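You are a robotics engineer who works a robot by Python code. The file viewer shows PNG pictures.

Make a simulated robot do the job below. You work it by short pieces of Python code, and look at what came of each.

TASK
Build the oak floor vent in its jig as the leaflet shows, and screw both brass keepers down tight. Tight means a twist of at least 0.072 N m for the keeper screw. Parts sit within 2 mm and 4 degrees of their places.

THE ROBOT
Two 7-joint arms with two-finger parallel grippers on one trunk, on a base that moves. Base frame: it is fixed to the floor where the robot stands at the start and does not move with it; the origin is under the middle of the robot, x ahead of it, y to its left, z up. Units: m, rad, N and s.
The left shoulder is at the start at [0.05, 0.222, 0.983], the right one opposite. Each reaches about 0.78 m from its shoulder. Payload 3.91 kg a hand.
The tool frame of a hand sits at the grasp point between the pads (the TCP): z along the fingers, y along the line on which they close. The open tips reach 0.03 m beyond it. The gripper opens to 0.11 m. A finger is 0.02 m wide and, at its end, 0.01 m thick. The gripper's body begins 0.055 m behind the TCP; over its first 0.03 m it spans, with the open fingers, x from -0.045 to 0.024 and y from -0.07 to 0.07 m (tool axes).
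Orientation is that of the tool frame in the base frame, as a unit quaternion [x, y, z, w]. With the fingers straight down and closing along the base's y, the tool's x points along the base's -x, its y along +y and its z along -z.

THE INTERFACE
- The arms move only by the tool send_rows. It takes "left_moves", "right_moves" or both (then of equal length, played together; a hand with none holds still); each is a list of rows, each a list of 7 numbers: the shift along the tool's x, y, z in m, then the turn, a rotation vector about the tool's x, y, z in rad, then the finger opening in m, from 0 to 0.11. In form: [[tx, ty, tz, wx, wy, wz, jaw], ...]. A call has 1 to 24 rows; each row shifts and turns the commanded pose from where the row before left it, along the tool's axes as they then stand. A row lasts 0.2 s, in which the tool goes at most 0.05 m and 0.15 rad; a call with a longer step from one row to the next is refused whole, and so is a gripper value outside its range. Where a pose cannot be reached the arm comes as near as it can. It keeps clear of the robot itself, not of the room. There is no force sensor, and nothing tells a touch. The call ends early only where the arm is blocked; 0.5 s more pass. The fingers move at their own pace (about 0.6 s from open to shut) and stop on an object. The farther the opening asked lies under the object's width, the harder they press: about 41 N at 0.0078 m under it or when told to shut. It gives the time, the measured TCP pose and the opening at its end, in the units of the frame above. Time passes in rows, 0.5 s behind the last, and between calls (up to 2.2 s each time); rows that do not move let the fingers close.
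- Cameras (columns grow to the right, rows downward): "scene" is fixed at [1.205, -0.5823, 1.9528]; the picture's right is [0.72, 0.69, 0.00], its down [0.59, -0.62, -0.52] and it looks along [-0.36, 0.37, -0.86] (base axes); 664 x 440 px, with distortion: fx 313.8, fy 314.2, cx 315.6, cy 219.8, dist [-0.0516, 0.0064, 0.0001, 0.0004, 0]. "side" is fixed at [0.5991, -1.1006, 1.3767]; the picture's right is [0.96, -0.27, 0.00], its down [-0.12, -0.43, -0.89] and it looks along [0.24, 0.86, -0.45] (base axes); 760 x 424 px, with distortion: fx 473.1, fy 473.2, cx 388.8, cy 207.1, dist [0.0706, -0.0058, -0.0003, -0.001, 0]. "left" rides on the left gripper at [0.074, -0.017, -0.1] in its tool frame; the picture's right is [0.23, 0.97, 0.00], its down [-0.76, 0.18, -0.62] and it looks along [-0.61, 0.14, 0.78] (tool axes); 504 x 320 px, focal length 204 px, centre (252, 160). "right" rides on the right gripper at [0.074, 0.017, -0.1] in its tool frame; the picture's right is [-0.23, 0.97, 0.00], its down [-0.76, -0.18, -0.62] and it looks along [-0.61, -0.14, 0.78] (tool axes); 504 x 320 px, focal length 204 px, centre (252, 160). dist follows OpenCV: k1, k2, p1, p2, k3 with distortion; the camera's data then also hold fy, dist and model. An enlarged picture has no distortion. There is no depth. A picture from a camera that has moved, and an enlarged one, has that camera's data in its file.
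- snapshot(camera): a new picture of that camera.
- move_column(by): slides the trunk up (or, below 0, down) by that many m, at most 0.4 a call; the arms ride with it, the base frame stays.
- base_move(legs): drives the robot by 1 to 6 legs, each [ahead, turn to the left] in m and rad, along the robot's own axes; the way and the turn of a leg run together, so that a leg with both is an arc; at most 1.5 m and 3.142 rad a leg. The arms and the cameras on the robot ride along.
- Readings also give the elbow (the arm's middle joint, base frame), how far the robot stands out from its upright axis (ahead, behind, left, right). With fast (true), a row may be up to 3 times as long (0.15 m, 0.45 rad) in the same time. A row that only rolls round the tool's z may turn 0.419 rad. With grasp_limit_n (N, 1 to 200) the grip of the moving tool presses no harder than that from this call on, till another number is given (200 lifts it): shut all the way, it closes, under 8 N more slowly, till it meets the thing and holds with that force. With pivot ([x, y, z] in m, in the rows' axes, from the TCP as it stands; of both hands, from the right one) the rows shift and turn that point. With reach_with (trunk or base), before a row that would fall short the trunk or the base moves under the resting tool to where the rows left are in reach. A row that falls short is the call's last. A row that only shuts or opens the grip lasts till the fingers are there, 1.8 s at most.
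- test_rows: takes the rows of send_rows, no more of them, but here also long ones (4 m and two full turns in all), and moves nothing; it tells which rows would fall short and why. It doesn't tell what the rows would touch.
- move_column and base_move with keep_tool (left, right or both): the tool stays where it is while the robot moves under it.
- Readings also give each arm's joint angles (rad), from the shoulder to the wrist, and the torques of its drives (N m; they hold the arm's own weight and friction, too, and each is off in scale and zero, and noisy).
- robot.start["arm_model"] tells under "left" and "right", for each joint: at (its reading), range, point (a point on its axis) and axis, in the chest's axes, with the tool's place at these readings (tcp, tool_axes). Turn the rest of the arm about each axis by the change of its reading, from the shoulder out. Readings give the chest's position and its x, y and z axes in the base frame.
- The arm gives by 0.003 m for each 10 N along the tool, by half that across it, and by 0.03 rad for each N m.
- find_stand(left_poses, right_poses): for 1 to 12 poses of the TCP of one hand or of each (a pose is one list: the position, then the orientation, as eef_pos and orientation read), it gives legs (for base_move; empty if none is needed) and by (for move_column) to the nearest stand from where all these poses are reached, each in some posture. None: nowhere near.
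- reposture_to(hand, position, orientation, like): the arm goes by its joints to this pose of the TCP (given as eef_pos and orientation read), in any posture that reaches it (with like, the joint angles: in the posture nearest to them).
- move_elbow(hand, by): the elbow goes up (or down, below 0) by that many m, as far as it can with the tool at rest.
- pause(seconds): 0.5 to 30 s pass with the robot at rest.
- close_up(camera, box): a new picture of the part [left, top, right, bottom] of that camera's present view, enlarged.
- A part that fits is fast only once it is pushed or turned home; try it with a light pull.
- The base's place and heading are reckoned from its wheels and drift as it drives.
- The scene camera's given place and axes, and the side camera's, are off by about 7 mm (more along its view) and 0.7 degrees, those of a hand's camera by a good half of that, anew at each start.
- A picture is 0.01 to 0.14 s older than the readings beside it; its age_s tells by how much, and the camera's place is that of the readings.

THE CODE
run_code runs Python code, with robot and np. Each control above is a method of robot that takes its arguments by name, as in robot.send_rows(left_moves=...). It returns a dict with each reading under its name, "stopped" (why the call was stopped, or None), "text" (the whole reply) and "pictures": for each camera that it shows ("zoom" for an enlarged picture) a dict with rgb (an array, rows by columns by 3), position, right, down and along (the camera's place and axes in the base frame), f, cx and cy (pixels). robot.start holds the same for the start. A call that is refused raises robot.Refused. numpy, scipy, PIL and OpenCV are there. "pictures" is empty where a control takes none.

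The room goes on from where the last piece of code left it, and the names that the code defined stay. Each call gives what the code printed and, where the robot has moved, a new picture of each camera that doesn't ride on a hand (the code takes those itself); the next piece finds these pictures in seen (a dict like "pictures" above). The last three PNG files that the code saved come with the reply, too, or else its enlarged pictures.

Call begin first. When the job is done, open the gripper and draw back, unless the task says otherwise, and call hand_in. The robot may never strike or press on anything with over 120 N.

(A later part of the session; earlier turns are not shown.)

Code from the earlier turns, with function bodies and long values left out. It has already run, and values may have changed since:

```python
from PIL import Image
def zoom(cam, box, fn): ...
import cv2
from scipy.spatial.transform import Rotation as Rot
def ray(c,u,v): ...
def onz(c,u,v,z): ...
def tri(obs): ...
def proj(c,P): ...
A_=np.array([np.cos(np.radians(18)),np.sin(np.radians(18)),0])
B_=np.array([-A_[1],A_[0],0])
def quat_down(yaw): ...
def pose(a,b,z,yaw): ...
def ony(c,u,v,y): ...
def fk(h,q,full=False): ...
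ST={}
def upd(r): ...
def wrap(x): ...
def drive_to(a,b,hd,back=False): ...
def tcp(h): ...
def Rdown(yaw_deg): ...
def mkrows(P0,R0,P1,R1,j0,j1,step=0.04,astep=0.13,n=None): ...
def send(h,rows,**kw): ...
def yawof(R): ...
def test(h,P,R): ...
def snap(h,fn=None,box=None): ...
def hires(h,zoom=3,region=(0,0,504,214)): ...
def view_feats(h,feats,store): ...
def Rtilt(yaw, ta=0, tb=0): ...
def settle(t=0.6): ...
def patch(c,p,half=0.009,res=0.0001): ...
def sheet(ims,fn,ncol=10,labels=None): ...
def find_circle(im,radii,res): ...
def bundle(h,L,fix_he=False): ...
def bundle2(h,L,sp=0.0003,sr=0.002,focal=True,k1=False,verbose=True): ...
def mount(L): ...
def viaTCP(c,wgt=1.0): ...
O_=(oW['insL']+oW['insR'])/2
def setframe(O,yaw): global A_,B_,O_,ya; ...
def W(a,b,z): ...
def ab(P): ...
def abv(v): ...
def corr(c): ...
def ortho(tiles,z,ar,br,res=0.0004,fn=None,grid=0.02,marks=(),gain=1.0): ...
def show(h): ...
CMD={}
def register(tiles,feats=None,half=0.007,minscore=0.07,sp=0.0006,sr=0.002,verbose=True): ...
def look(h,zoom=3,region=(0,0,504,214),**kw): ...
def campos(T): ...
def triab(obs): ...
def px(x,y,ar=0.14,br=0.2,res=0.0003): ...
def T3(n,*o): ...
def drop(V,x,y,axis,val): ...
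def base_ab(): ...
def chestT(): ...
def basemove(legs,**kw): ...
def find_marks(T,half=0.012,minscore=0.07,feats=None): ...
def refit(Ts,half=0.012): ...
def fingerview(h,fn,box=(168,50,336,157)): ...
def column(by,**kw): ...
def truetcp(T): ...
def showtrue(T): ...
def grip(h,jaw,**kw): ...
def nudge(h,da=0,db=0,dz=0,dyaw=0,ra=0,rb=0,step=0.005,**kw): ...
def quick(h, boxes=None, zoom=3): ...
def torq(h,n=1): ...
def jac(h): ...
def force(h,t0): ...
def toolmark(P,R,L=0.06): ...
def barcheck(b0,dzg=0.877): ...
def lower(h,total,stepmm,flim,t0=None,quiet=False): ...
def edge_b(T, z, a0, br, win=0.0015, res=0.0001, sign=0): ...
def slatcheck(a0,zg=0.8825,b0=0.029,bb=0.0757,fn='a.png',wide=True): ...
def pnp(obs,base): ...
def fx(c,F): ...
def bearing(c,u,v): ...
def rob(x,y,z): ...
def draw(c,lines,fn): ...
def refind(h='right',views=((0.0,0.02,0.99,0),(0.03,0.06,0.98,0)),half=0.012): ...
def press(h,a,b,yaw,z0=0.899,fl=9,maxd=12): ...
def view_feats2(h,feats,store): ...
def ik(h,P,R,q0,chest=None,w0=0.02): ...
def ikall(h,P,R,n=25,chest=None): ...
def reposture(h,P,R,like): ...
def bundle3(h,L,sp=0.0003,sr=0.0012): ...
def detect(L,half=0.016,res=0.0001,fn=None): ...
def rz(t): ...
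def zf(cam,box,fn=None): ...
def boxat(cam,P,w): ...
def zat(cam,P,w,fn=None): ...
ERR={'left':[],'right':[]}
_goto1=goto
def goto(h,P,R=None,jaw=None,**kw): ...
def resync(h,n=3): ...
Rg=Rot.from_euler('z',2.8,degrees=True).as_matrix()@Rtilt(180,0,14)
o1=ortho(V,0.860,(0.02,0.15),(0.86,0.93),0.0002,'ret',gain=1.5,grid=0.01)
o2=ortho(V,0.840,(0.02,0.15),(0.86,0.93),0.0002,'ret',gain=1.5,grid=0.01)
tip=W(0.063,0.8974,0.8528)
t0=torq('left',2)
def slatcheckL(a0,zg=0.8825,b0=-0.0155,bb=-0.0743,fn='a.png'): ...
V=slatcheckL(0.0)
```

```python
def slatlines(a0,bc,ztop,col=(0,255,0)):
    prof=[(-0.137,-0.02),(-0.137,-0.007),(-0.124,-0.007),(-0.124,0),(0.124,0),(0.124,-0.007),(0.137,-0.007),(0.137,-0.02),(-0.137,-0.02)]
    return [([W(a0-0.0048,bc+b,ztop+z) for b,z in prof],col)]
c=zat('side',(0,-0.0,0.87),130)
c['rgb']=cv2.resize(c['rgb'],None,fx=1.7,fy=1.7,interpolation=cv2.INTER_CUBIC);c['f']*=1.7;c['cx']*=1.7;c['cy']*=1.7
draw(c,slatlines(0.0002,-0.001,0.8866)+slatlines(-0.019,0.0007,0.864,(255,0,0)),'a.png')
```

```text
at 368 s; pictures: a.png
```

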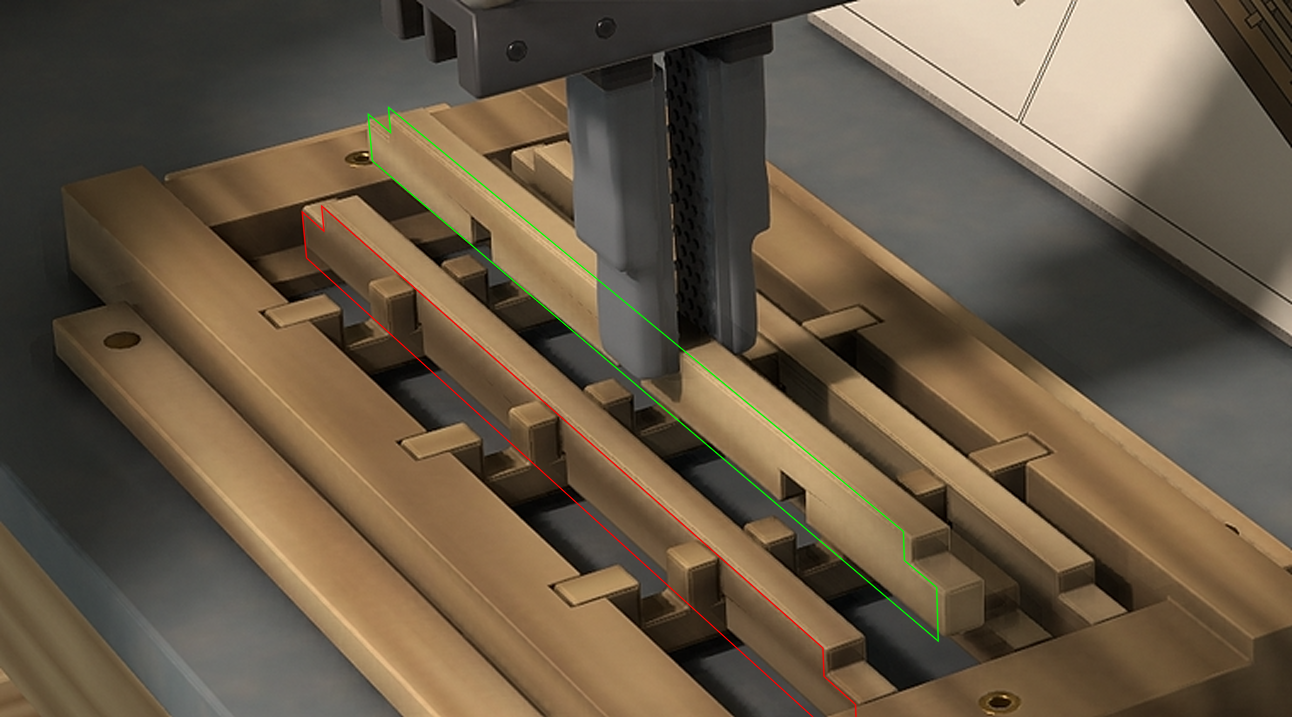

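```python
nudge('left',-0.1,2.0,-1,-0.28,quiet=True);settle()
V=slatcheckL(0.0)
```

```text
true tcp [ -0.62 -14.27 906.95] tip [ -0.58 -14.31 876.95] yaw 90.22 zaxis deg [ 0.07 -0.07]
slat top 884.4 bottom 864.4 cam [ 0.0189 -0.0833  1.0072]
slat -a top edge (np.float64(-5.13), np.float64(0.352), 0.028)  +a bottom edge (np.float64(4.23), np.float64(0.136), 0.013)
rail 0.0523 (np.float64(52.4), np.float64(-0.148), 0.02)
rail 0.074 (np.float64(73.93), np.float64(-0.06), 0.006)
rail -0.0523 (np.float64(-52.16), np.float64(-0.164), 0.005)
rail -0.074 (np.float64(-73.48), np.float64(-0.169), 0.033)
at 369 s; pictures: scene, side, a.png
```

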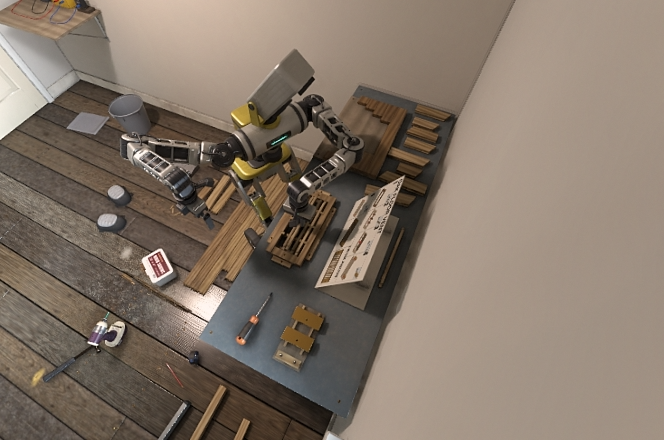

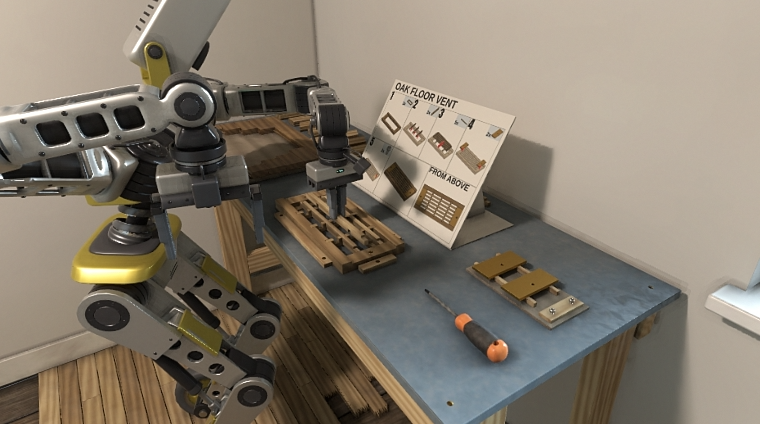

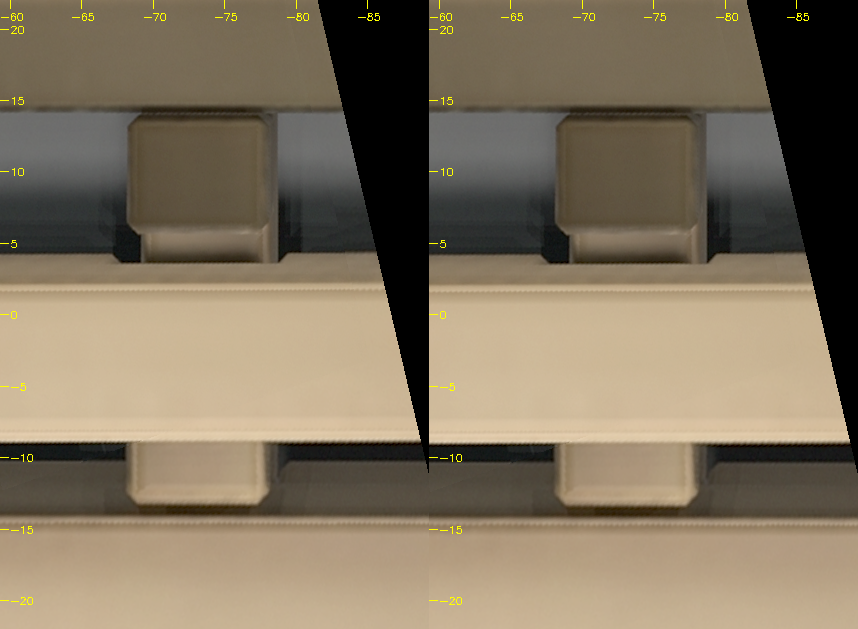

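```python
nudge('left',0.7,0,0,-0.25,quiet=True);settle()
V=slatcheckL(0.0)
```

```text
true tcp [ -0.89 -14.57 906.91] tip [ -0.79 -14.58 876.91] yaw 89.66 zaxis deg [ 0.2  -0.03]
slat top 884.4 bottom 864.4 cam [ 0.0177 -0.0838  1.0071]
slat -a top edge (np.float64(-5.72), np.float64(-0.207), 0.021)  +a bottom edge (np.float64(3.69), np.float64(-0.424), 0.014)
rail 0.0523 (np.float64(52.3), np.float64(-0.124), 0.026)
rail 0.074 (np.float64(73.89), np.float64(-0.116), 0.005)
rail -0.0523 (np.float64(-52.28), np.float64(-0.189), 0.004)
rail -0.074 (np.float64(-73.57), np.float64(-0.233), 0.038)
at 370 s; pictures: scene, side, a.png
```

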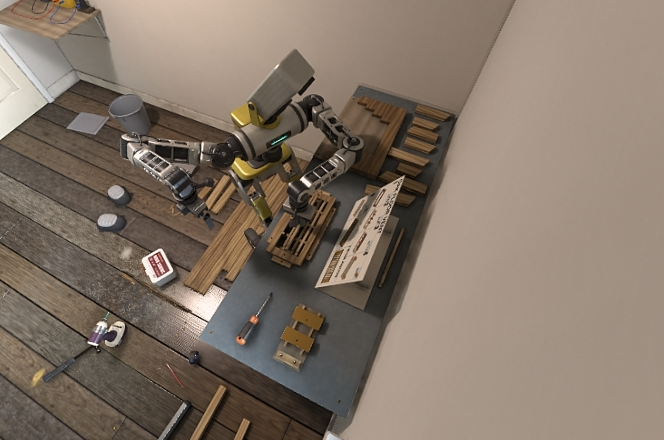

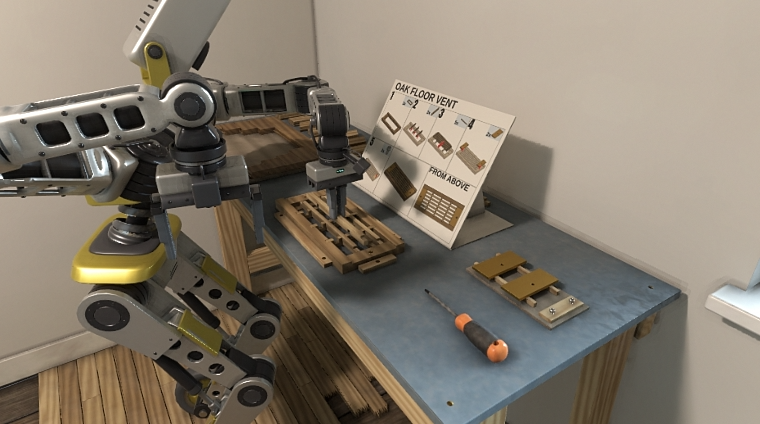

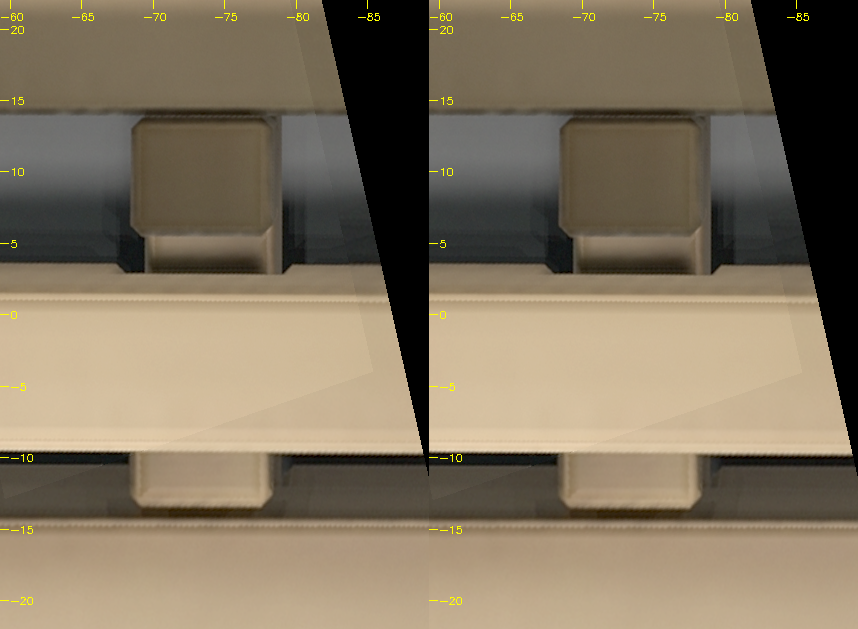

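```python
nudge('left',0.7,0,3,0,quiet=True);nudge('left',0,0,-2.5,0,quiet=True);settle()
V=slatcheckL(0.0)
```

```text
true tcp [ -0.1  -14.99 907.37] tip [ -0.01 -14.98 877.37] yaw 89.64 zaxis deg [0.17 0.01]
slat top 884.9 bottom 864.9 cam [ 0.0186 -0.0843  1.0075]
slat -a top edge (np.float64(-4.95), np.float64(-0.209), 0.028)  +a bottom edge (np.float64(4.46), np.float64(-0.432), 0.012)
rail 0.0523 (np.float64(52.15), np.float64(-0.162), 0.027)
rail 0.074 (np.float64(73.76), np.float64(-0.169), 0.006)
rail -0.0523 (np.float64(-52.59), np.float64(-0.194), 0.003)
rail -0.074 (np.float64(-73.91), np.float64(-0.152), 0.042)
at 371 s; pictures: scene, side, a.png
```

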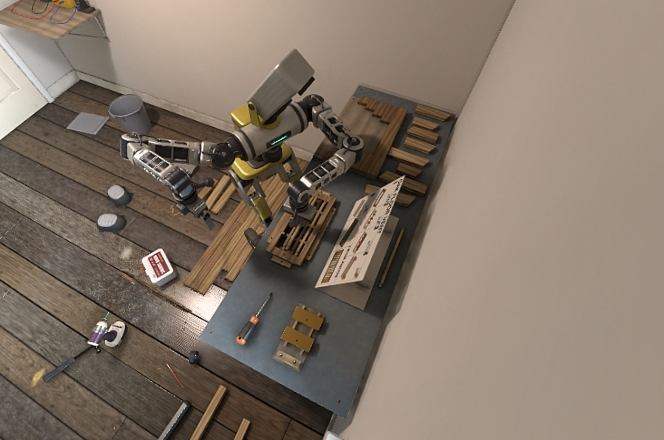

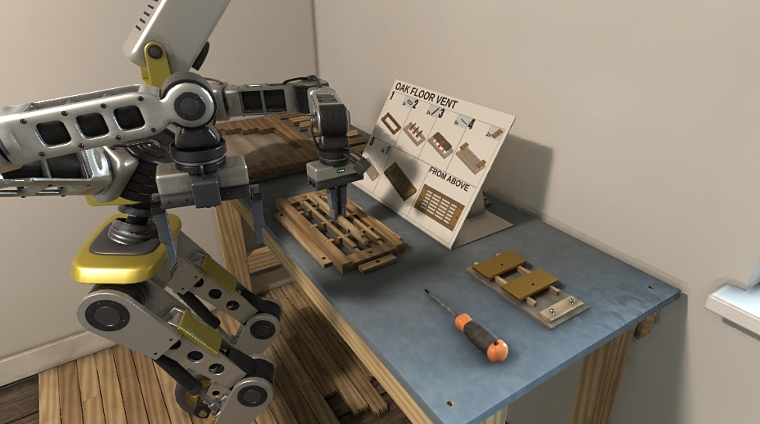

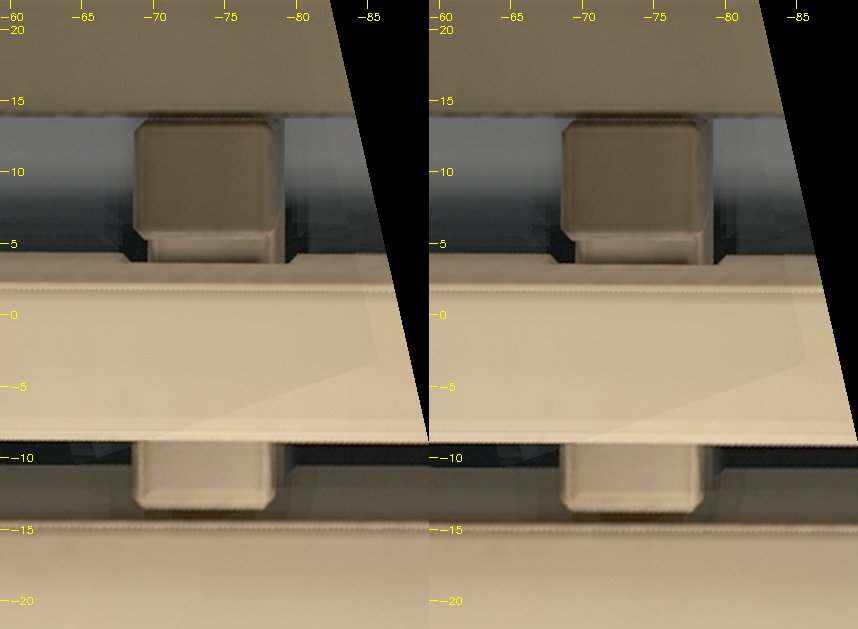

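```python
ok=lower('left',13,2,6);print(ok)
V=slatcheckL(0.0)
zat('side',(0,-0.06,0.87),140,'b.png');
```

```text
cmd z 906.0 meas [  1.1 -15.  906. ] F [-0.2 -0.6 -0.8]
cmd z 904.0 meas [  0.3 -14.9 902.6] F [-0.6 -0.  -0.6]
cmd z 902.0 meas [  1.3 -15.8 902.8] F [-0.5 -0.  -0.1]
cmd z 900.0 meas [  0.8 -14.4 899.4] F [-0.5 -1.6 -0.9]
cmd z 898.0 meas [  0.9 -15.5 898.3] F [-0.5 -1.  -0.7]
cmd z 896.0 meas [  0.2 -14.1 895. ] F [-0.6 -0.6 -0.6]
cmd z 895.5 meas [  0.5 -15.3 893.9] F [-0.1 -0.4  1.6]
True
true tcp [ -0.16 -15.23 893.43] tip [ -0.05 -15.24 863.43] yaw 89.71 zaxis deg [ 0.22 -0.01]
slat top 870.9 bottom 850.9 cam [ 0.0185 -0.0845  0.9936]
slat -a top edge (np.float64(-4.94), np.float64(-0.172), 0.016)  +a bottom edge (np.float64(4.5), np.float64(-0.364), 0.015)
rail 0.0523 (np.float64(52.19), np.float64(-0.091), 0.043)
rail 0.074 (np.float64(73.76), np.float64(-0.089), 0.004)
rail -0.0523 (np.float64(-52.33), np.float64(-0.175), 0.005)
rail -0.074 (np.float64(-73.63), np.float64(-0.257), 0.026)
at 377 s; pictures: scene, side, a.png, b.png
```

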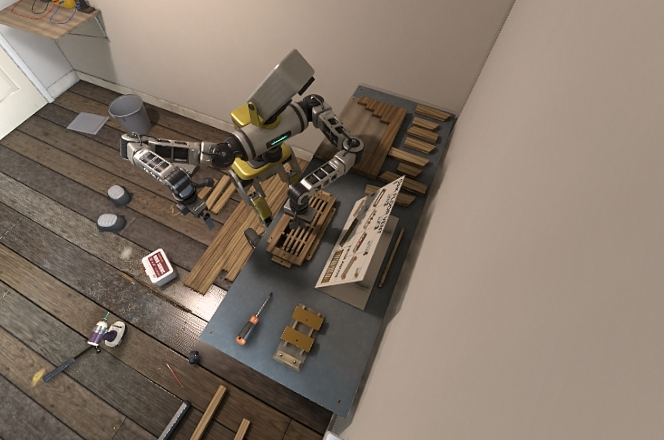

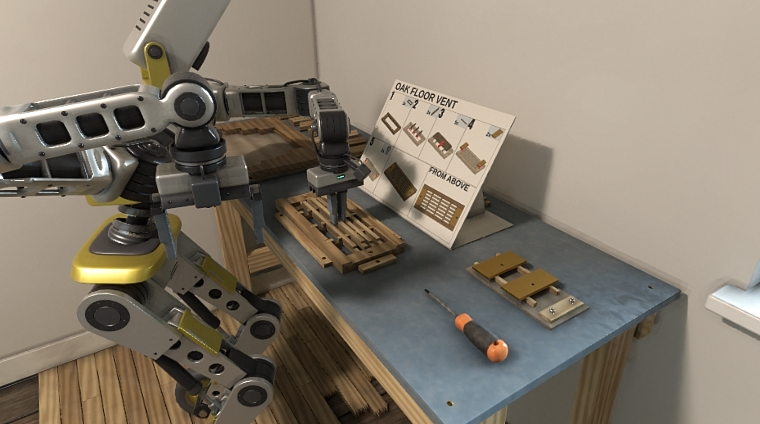

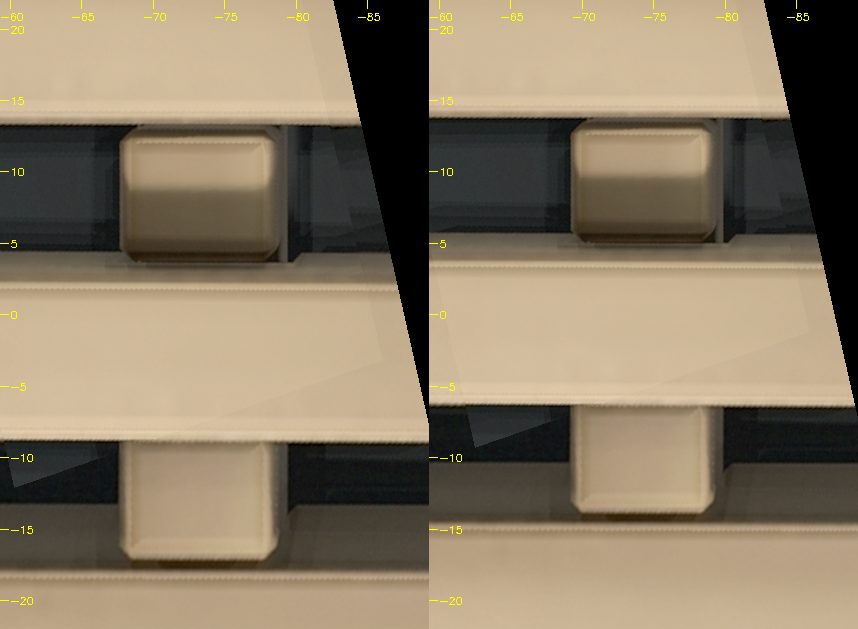

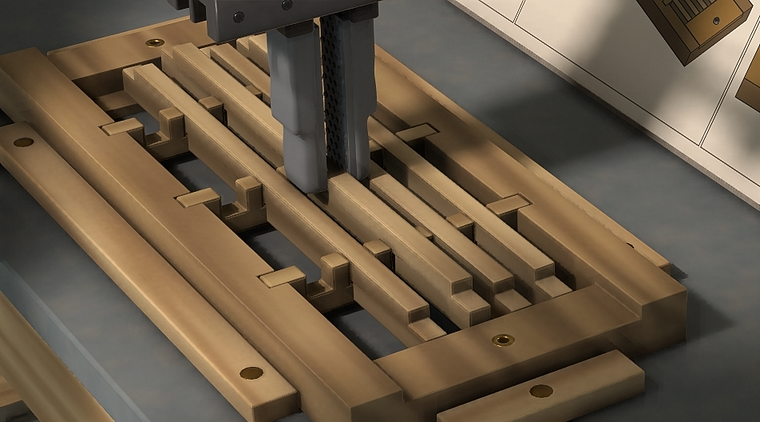

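```python
nudge('left',dz=0.7,quiet=True)
grip('left',0.014)
nudge('left',dz=15,quiet=True);settle()
zat('side',(0,-0.06,0.87),140,'b.png')
grip('left',0.0)
press('left',0.0,0.035,90)
goto('left',W(0.02,0.05,0.96),Rdown(90),jaw=0.028,quiet=True)
goto('left',W(0.1,0.33,0.97),Rdown(90),quiet=True)
def Rs4(theta,phi,yaw=0.0):
    # tool x toward -b (camera on top); fingers lean toward -b by theta, then toward +a by phi about the slat's axis
    return rz(np.radians(yaw))@Rot.from_rotvec(-np.radians(phi)*B_).as_matrix()@Rtilt(90,0,-theta)
Rg=Rs4(36,13,-0.8)
print(abv(Rg[:,2]),abv(Rg[:,1]))
goto('left',W(0.30,0.33,0.96),Rg,step=0.03);settle()
snap('left','a.png');zat('scene',(0.3,0.3,0.95),130,'c.png');
```

```text
jaw 0.0136
jaw 0.0
press 0.0 0.035 [(np.float64(896.2), -0.7), (np.float64(896.0), -0.6), (np.float64(893.2), -0.7), (np.float64(893.2), -6.0), (np.float64(893.2), -8.0), (np.float64(893.2), -9.9)]
[ 0.1738 -0.5903 -0.7883] [-0.9743  0.0136 -0.225 ]
err mm [-1.98  0.66  0.3 ] rot deg [-0.08 -0.3   0.2 ] left ab [298.  330.7 960.3] yaw 79.90 z-axis [ 0.18  -0.591 -0.787] jaw 0.0282 q [1.473, 1.288, -1.272, 1.665, -1.285, 1.178, -0.859] elb [0.056 0.634 1.05 ]
at 392 s; pictures: scene, side, b.png, a.png, c.png
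```

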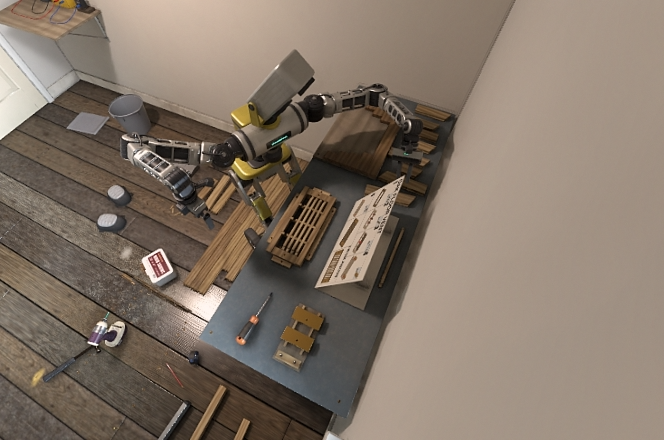

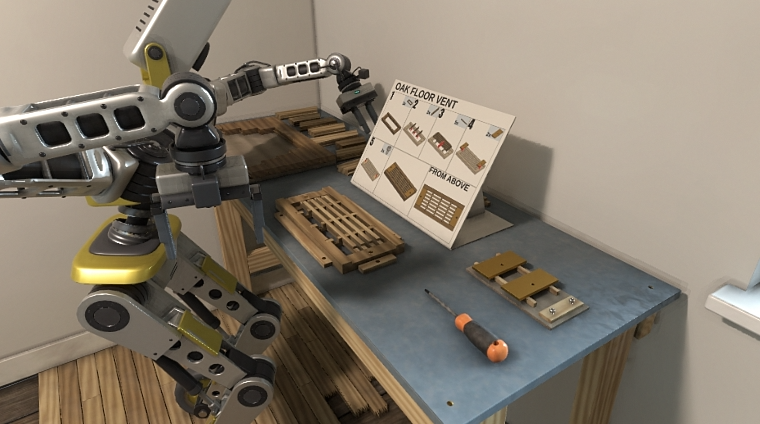

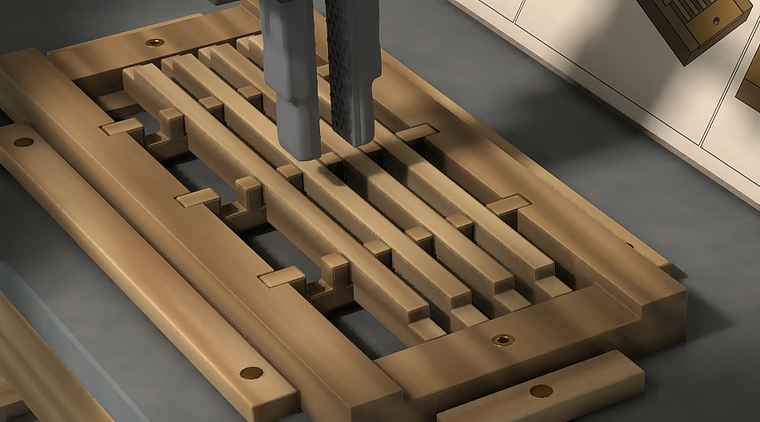

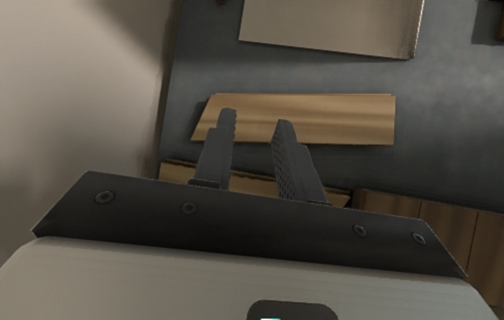

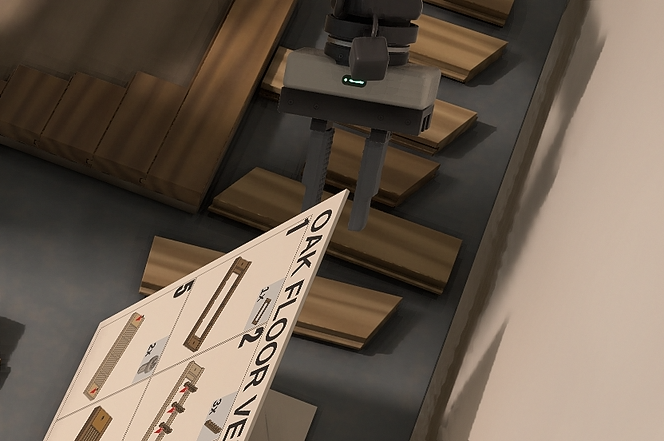

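```python
def boxpts(x,y,z,n=5):
    g=np.meshgrid(np.linspace(*x,n),np.linspace(*y,n+2),np.linspace(*z,n));return np.stack([k.ravel() for k in g],1)
def handpts(h,j):
    s=-1 if h=='left' else 1;th=np.linspace(0,2*np.pi,16,endpoint=False)
    d={'fing':np.vstack([boxpts((-.01,.01),(k*j/2,k*(j/2+.01)),(0.01,0.03)) for k in(1,-1)]+[boxpts((-.011,.011),(k*j/2,k*(j/2+.018)),(-0.055,0.01)) for k in(1,-1)]),
       'body':np.vstack([boxpts((-.045,.024),(-.07,.07),(-.085,-.055)),boxpts((-.03,.024),(-.065,.065),(-.115,-.085)),boxpts((-.06,-.02),(-.025,.025),(-.12,-.06))]),
       'cam':boxpts((0.055,0.105),(s*0.017-0.02,s*0.017+0.02),(-0.135,-0.085)),
       'wrist':np.vstack([np.stack([0.048*np.cos(th),0.048*np.sin(th),np.full(16,z)],1) for z in np.linspace(-0.235,-0.115,7)])}
    return d
def boxdist(P,lo,hi): return np.linalg.norm(np.maximum(np.maximum(np.array(lo)-P,P-np.array(hi)),0),axis=1)
def obst(Pab):
    u=np.array([0.307-0.156,0,1.104-0.842]);Lb=np.linalg.norm(u);u/=Lb;n=np.array([u[2],0,-u[0]]);Q=Pab-[0.156,0,0.842]
    Qb=np.stack([Q@u,Q[:,1],Q@n],1)
    d={'board':boxdist(Qb,(0,-0.222,-0.001),(Lb,0.203,0.006)),'wall':0.444-Pab[:,0],'table':Pab[:,2]-0.84,'plate':boxdist(Pab,(0.156,-0.22,0.84),(0.351,0.203,0.843)),
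       'piece':boxdist(Pab,(0.16,0.255,0.84),(0.41,0.93,0.861)),'parq':boxdist(Pab,(-0.12,0.35,0.84),(0.19,0.83,0.873))}
    S_=[[0.338-(0.338-0.25)*t,b,0.843+0.16*t] for t in np.linspace(0,1,25) for b in(0.118,-0.13)]
    d['strut']=np.min(np.linalg.norm(Pab[:,None]-np.array(S_)[None],axis=2),1)
    return d
def abM(P): return np.stack([(P-O_)@A_,(P-O_)@B_,P[:,2]],1)
def clearance(h,P,R,j,q0=None,lim=0.035):
    parts={k:abM(P+v@R.T) for k,v in handpts(h,j).items()};out={}
    for k,v in parts.items():
        for o,d in obst(v).items():
            if d.min()<lim: out[k+'-'+o]=round(float(d.min())*1000)
    q,e,er,pts=ik(h,P,R,np.array(q0 if q0 is not None else ST[h+'_joint angles']),w0=0.01)
    fa=pts[3]+np.linspace(0,1,20)[:,None]*(pts[5]-pts[3])
    for o,d in obst(fa).items():
        if d.min()-0.05<lim: out['fore-'+o]=round(float(d.min()-0.05)*1000)
    print((ab(P)*1000).round(),q.round(2),'e %.4f'%e,'elb',pts[3].round(2),out);return q
tip=W(0.3745,0.130,0.855);q=None
for P in [W(0.355,0.33,0.93),W(0.36,0.26,0.92),tip-Rg[:,2]*0.09+A_*0.008,tip-Rg[:,2]*0.06,tip-Rg[:,2]*0.03]:
    q=clearance('left',P,Rg,0.026,q)
```

```text
[355. 330. 930.] [ 1.43  1.14 -1.29  1.37 -1.27  1.18 -1.04] e 0.0000 elb [0.09 0.6  1.04] {'fing-piece': 34, 'body-wall': 24}
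[360. 260. 920.] [ 1.45  0.97 -1.32  1.32 -1.34  1.12 -0.93] e 0.0000 elb [0.11 0.56 1.04] {'fing-piece': 25, 'body-wall': 19}
[367. 183. 926.] [ 1.49  0.76 -1.35  1.18 -1.4   1.1  -0.84] e 0.0000 elb [0.13 0.5  1.04] {'body-board': 30, 'body-wall': 12, 'cam-board': 16}
[364. 165. 902.] [ 1.46  0.72 -1.37  1.17 -1.42  1.05 -0.83] e 0.0000 elb [0.14 0.49 1.03] {'fing-table': 28, 'fing-plate': 25, 'fing-strut': 33, 'body-board': 27, 'body-wall': 15, 'cam-board': 25, 'wrist-board': 34, 'fore-board': 35}
[369. 148. 879.] [ 1.42  0.65 -1.38  1.09 -1.43  1.01 -0.86] e 0.0000 elb [0.14 0.47 1.02] {'fing-table': 4, 'fing-plate': 3, 'fing-strut': 18, 'body-wall': 10, 'body-piece': 34, 'wrist-board': 33, 'fore-board': 31}
at 392 s; pictures: none, as the robot has not moved
```

```python
Rg=Rs4(36,16,-0.8);q=None
WP=[W(0.352,0.33,0.93),W(0.357,0.26,0.917),W(0.360,0.215,0.906),tip-Rg[:,2]*0.062]
for P in WP+[tip-Rg[:,2]*0.03]: q=clearance('left',P,Rg,0.026,q)
goto('left',WP[0],Rg,jaw=0.026,step=0.015,quiet=True);t0=torq('left',2)
goto('left',WP[1],Rg,step=0.012,quiet=True)
goto('left',WP[2],Rg,step=0.01,quiet=True);resync('left');settle();show('left')
V=hires('left',3,(84,0,420,160));P,R=showtrue(V);print(campos(V))
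o1=ortho(V,0.860,(0.33,0.44),(0.04,0.2),0.0002,'ret',gain=1.8,grid=0.01)
Image.fromarray(o1).save('a.png');zat('scene',(0.35,0.2,0.95),130,'b.png');zat('side',(0.35,0.2,1.0),200,'c.png');
```

```text
[352. 330. 930.] [ 1.43  1.17 -1.29  1.43 -1.29  1.12 -1.03] e 0.0000 elb [0.08 0.61 1.04] {'fing-piece': 34, 'body-wall': 29}
[357. 260. 917.] [ 1.44  1.   -1.33  1.39 -1.38  1.06 -0.91] e 0.0000 elb [0.11 0.57 1.03] {'fing-piece': 21, 'body-wall': 24}
[360. 215. 906.] [ 1.44  0.88 -1.35  1.33 -1.43  1.02 -0.85] e 0.0000 elb [0.12 0.54 1.03] {'fing-table': 31, 'fing-plate': 28, 'body-wall': 21, 'cam-board': 15}
[361. 167. 903.] [ 1.45  0.75 -1.37  1.24 -1.48  1.   -0.8 ] e 0.0000 elb [0.13 0.5  1.03] {'fing-table': 28, 'fing-plate': 25, 'fing-strut': 32, 'body-board': 24, 'body-wall': 20, 'cam-board': 16, 'wrist-board': 28, 'fore-board': 32}
[368. 148. 878.] [ 1.42  0.68 -1.38  1.15 -1.49  0.96 -0.83] e 0.0000 elb [0.14 0.48 1.02] {'fing-table': 3, 'fing-plate': 3, 'fing-strut': 17, 'body-wall': 13, 'body-piece': 33, 'cam-board': 35, 'wrist-board': 29, 'fore-board': 26}
resync [-1.   0.  -0.3]
left ab [359.  215.3 906.8] yaw 78.25 z-axis [ 0.223 -0.589 -0.777] jaw 0.0262 q [1.44, 0.895, -1.365, 1.346, -1.438, 1.009, -0.834] elb [0.121 0.539 1.034]
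true tcp [358.15 214.53 906.1 ] tip [364.81 196.82 882.81] yaw 78.36 zaxis deg [ 12.71 -33.82]
[0.3431 0.2177 1.0284]
at 398 s; pictures: scene, side, a.png, b.png, c.png
```

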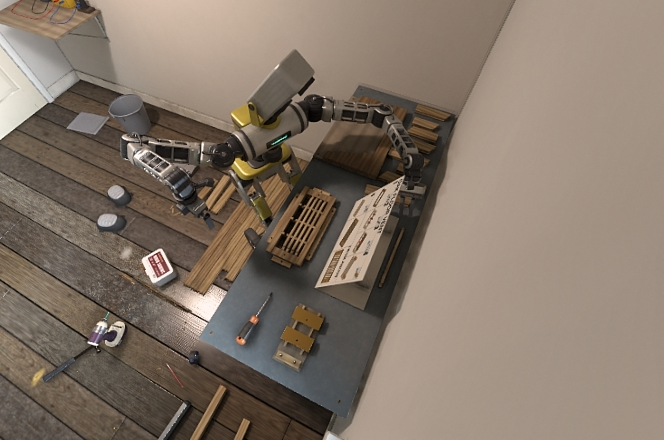

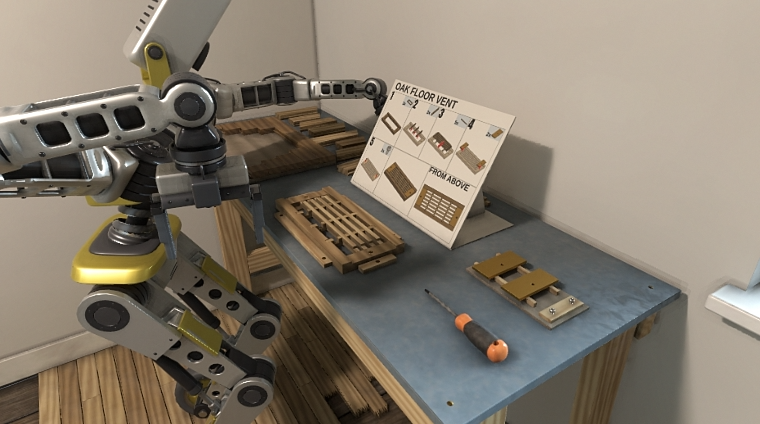

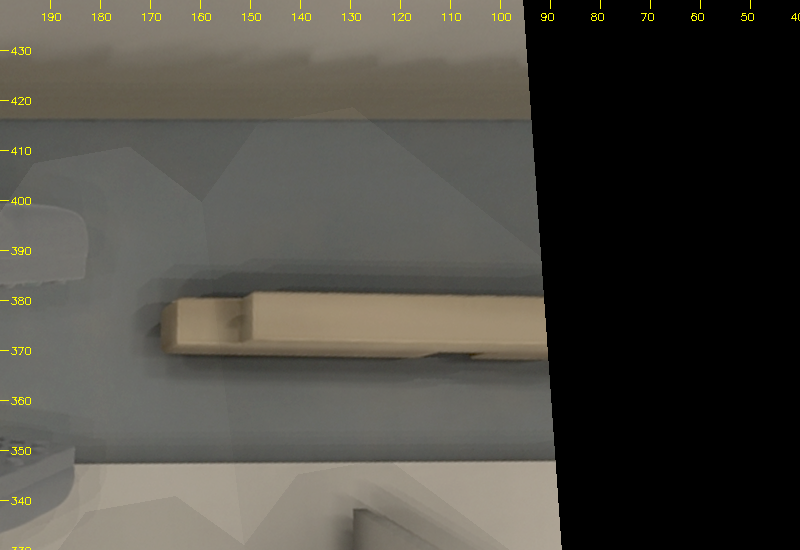

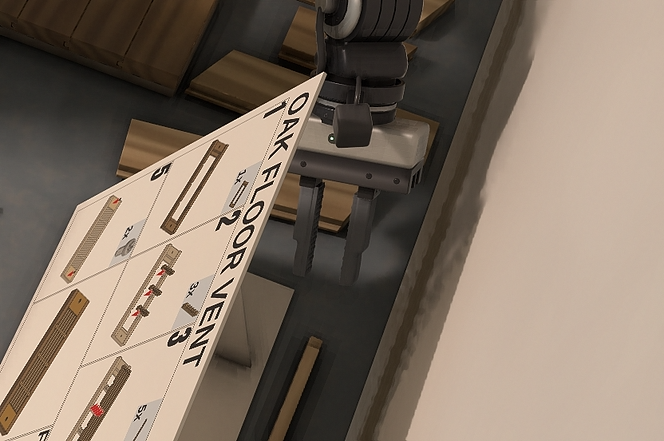

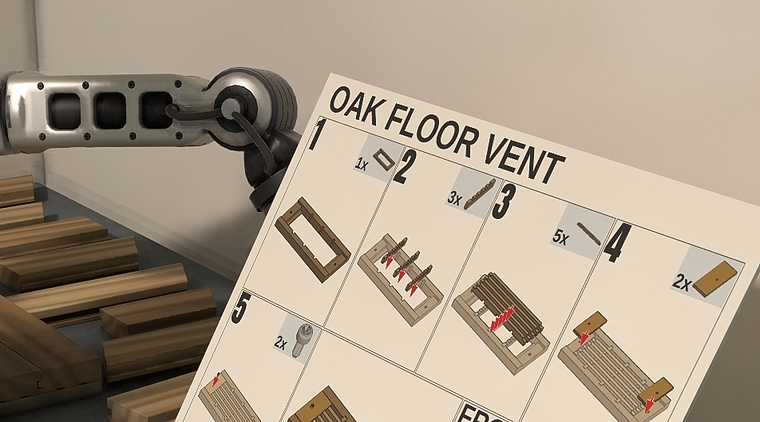

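```python
tip=W(0.3736,0.130,0.8555);Rg=Rs4(36,16,-1.0)
goto('left',tip-Rg[:,2]*0.062,Rg,jaw=0.027,step=0.008,quiet=True);t0=torq('left',2)
for d in(0.05,0.04,0.034,0.03):
    goto('left',tip-Rg[:,2]*d,Rg,step=0.004,quiet=True);F=force('left',t0);print(d,F,(abv(ERR['left'][-1])*1000).round(1))
    if np.linalg.norm(F)>7: raise RuntimeError('contact')
snap('left','a.png',[160,30,328,137])
for j in(0.021,0.016,0.012): grip('left',j)
grip('left',0.0);print(force('left',t0))
snap('left','b.png',[160,0,412,160])
zat('scene',(0.36,0.08,0.88),110,'c.png');
```

```text
0.05 [-0.2  0.1 -0.1] [-0.1 -0.7 -0.8]
0.04 [ 0.6 -0.1 -0. ] [-0.1 -1.4 -0.8]
0.034 [-0.5 -0.4 -0.3] [-0.2 -0.2  0.6]
0.03 [0.4 0.2 0.2] [ 0.3 -2.2  2.2]
jaw 0.0212
jaw 0.0163
jaw 0.0119
jaw 0.0091
[0.4 0.3 0.3]
at 406 s; pictures: scene, side, a.png, b.png, c.png
```

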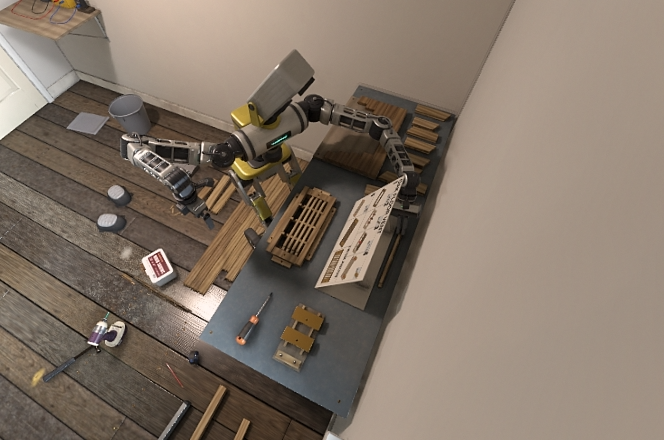

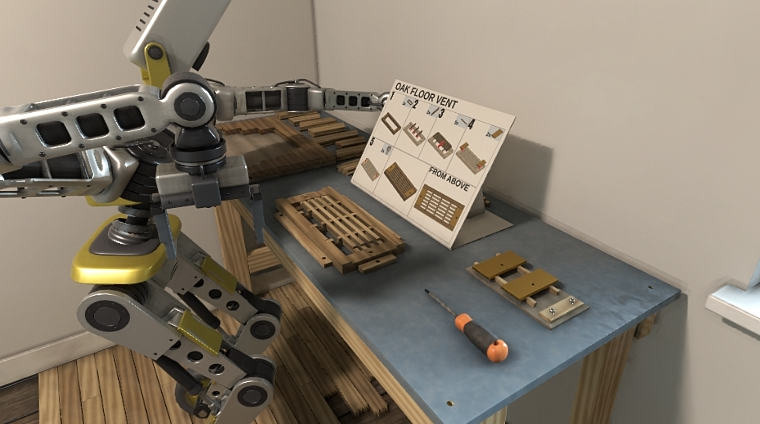

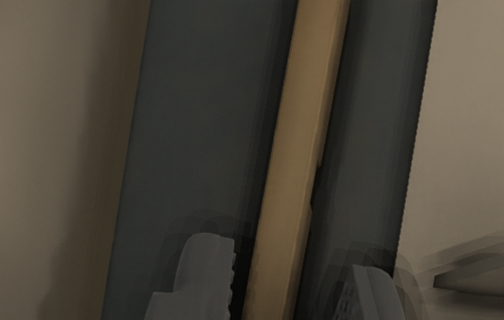

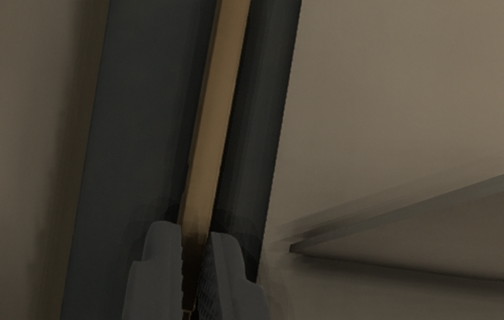

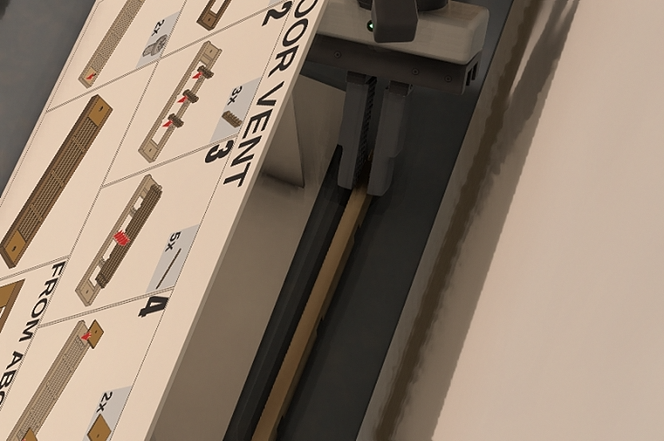

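```python
goto('left',tip-Rg[:,2]*0.062+A_*0.001,Rg,step=0.005);print(force('left',t0))
c=zat('scene',(0.36,0.03,0.87),110)
P,R=tcp('left');tp=ab(P+R[:,2]*0.03)
def line(p,q): return [W(*p),W(*q)]
zt=tp[2]+0.0045
draw(c,[(line((tp[0],tp[1]+0.02,zt),(tp[0]-0.004,tp[1]-0.228,zt)),(0,255,0)),(line((tp[0]-0.014,tp[1]-0.228,zt),(tp[0]+0.006,tp[1]-0.228,zt)),(0,255,0))],'a.png')
zat('side',(0.36,-0.1,0.87),130,'b.png');snap('left','c.png');
```

```text
err mm [-0.49 -1.41 -0.42] rot deg [-0.06 -0.02  0.12] left ab [360.9 165.3 903.3] yaw 77.78 z-axis [ 0.214 -0.592 -0.777] jaw 0.0091 q [1.449, 0.75, -1.37, 1.241, -1.478, 1.002, -0.798] elb [0.132 0.494 1.028]
[ 0.2 -0.4  0.5]
at 408 s; pictures: scene, side, a.png, b.png, c.png
```

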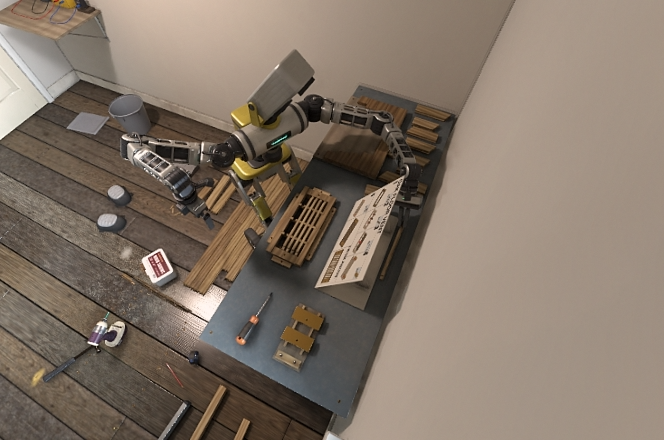

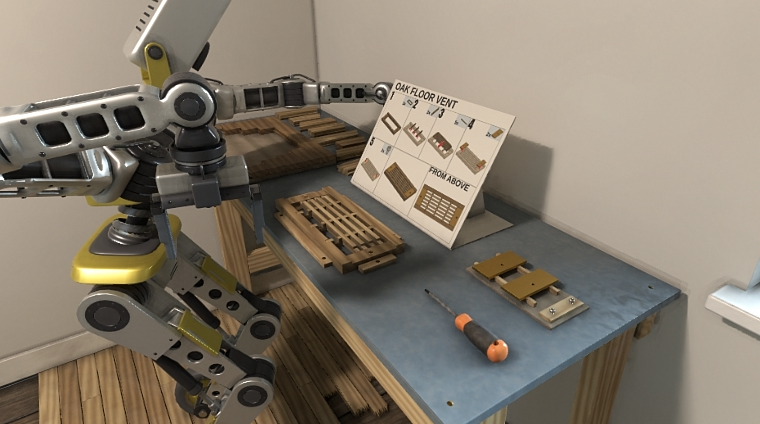

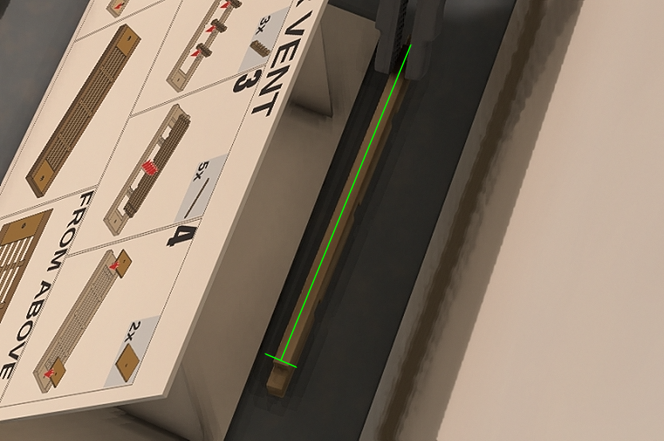

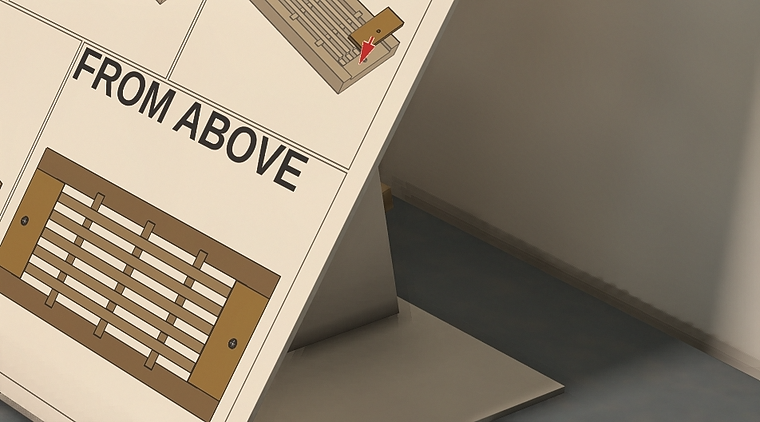

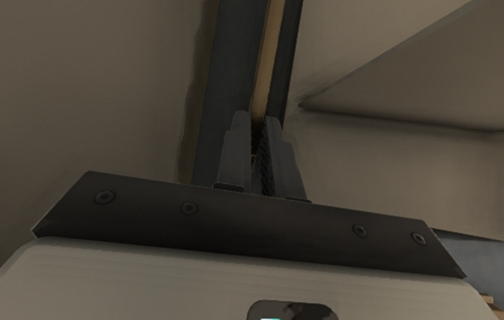

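```python
goto('left',W(0.362,0.215,0.907),Rg,step=0.01,quiet=True)
goto('left',W(0.360,0.26,0.925),Rg,step=0.012,quiet=True)
goto('left',W(0.358,0.33,0.95),Rg,step=0.015,quiet=True)
goto('left',W(0.355,0.52,0.955),Rg,step=0.025);settle()
c=zat('scene',(0.36,0.38,0.93),130,'a.png');zat('side',(0.33,0.38,0.95),150,'b.png')
Rl=Rs4(36,0,0)
for P in[W(0.122,0.52,0.95),W(0.122,0.255,0.92),W(0.122,0.255,0.88)]: clearance('left',P,Rl,0.026)
```

```text
err mm [-3.58 -1.03  0.1 ] rot deg [-0.15 -0.07  0.13] left ab [351.4 519.  955.1] yaw 77.74 z-axis [ 0.215 -0.593 -0.776] jaw 0.0091 q [1.421, 1.421, -1.21, 1.161, -1.093, 1.401, -1.491] elb [0.03  0.666 1.049]
[122. 520. 950.] [ 1.43  2.08 -1.31  2.01 -0.87  1.41 -1.19] e 0.0000 elb [-0.15  0.73  1.08] {}
[122. 255. 920.] [ 1.38  1.33 -1.27  2.27 -1.41  1.07 -0.21] e 0.0000 elb [0.05 0.64 1.04] {'fing-piece': 34}
[122. 255. 880.] [ 1.27  1.33 -1.32  2.27 -1.51  0.97 -0.23] e 0.0000 elb [0.05 0.65 1.03] {'fing-board': 32, 'fing-table': 10, 'fing-plate': 34, 'fing-piece': 8, 'body-piece': 35, 'body-parq': 23}
at 415 s; pictures: scene, side, a.png, b.png
```

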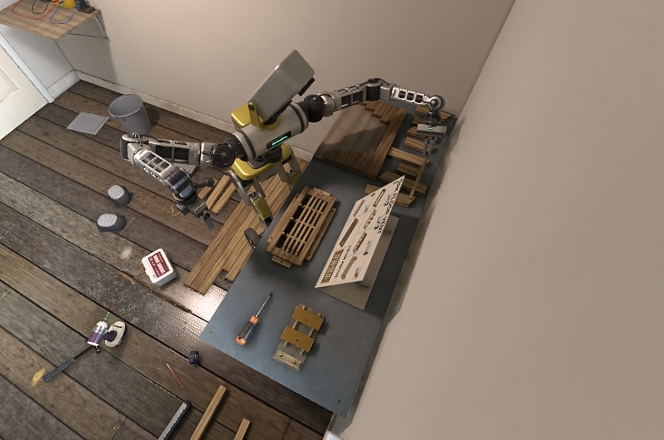

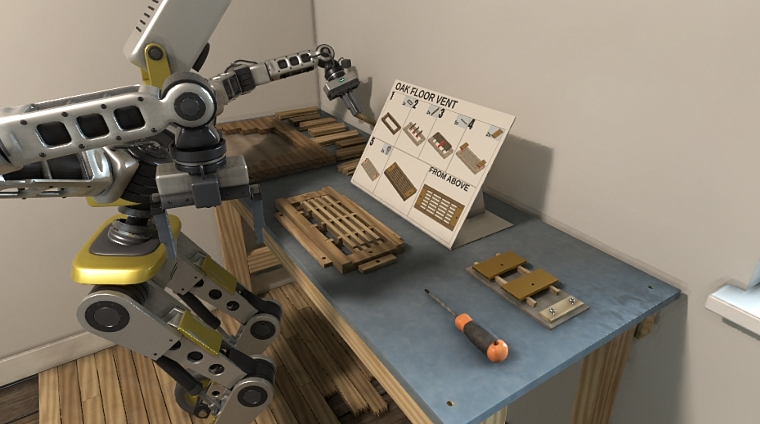

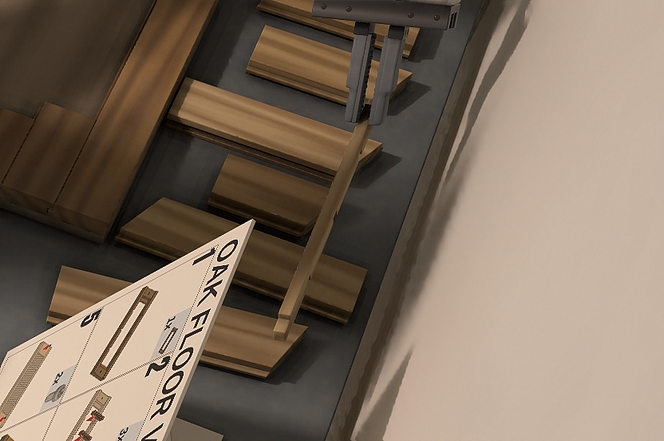

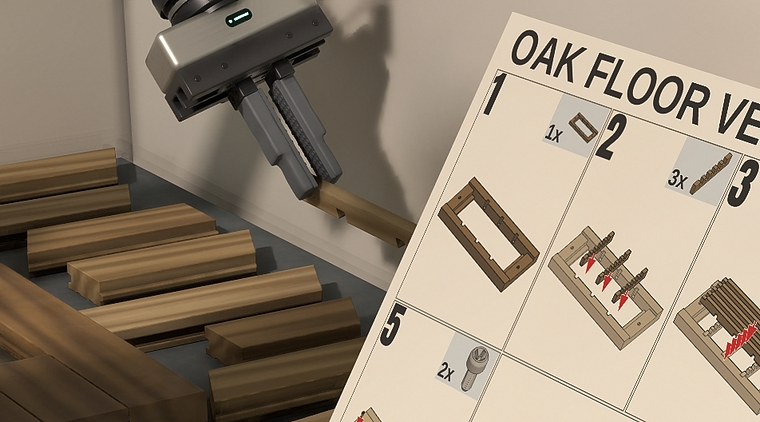

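```python
goto('left',W(0.12,0.52,0.955),Rl,step=0.025,quiet=True)
goto('left',W(0.12,0.25,0.945),Rl,step=0.025,quiet=True)
goto('left',W(0.12,0.25,0.905),Rl,step=0.01,quiet=True);resync('left',2)
goto('left',W(0.12,0.25,0.890),Rl,step=0.005);settle()
P,R=tcp('left');tp=ab(P+R[:,2]*0.03);print(tp)
c=zat('side',(0.12,0.13,0.87),130)
c['rgb']=cv2.resize(c['rgb'],None,fx=1.5,fy=1.5,interpolation=cv2.INTER_CUBIC);c['f']*=1.5;c['cx']*=1.5;c['cy']*=1.5
draw(c,slatlines(tp[0],tp[1]-0.1044,tp[2]+0.005),'a.png')
```

```text
resync [-0.3 -2.2 -1.3]
err mm [-1.93 -0.05  1.4 ] rot deg [-0.33 -0.2   0.57] left ab [118.1 250.  891.4] yaw 90.43 z-axis [ 0.009 -0.592 -0.806] jaw 0.0091 q [1.269, 1.312, -1.278, 2.276, -1.52, 0.997, -0.187] elb [0.049 0.645 1.03 ]
[0.1183 0.2322 0.8674]
at 423 s; pictures: scene, side, a.png
```

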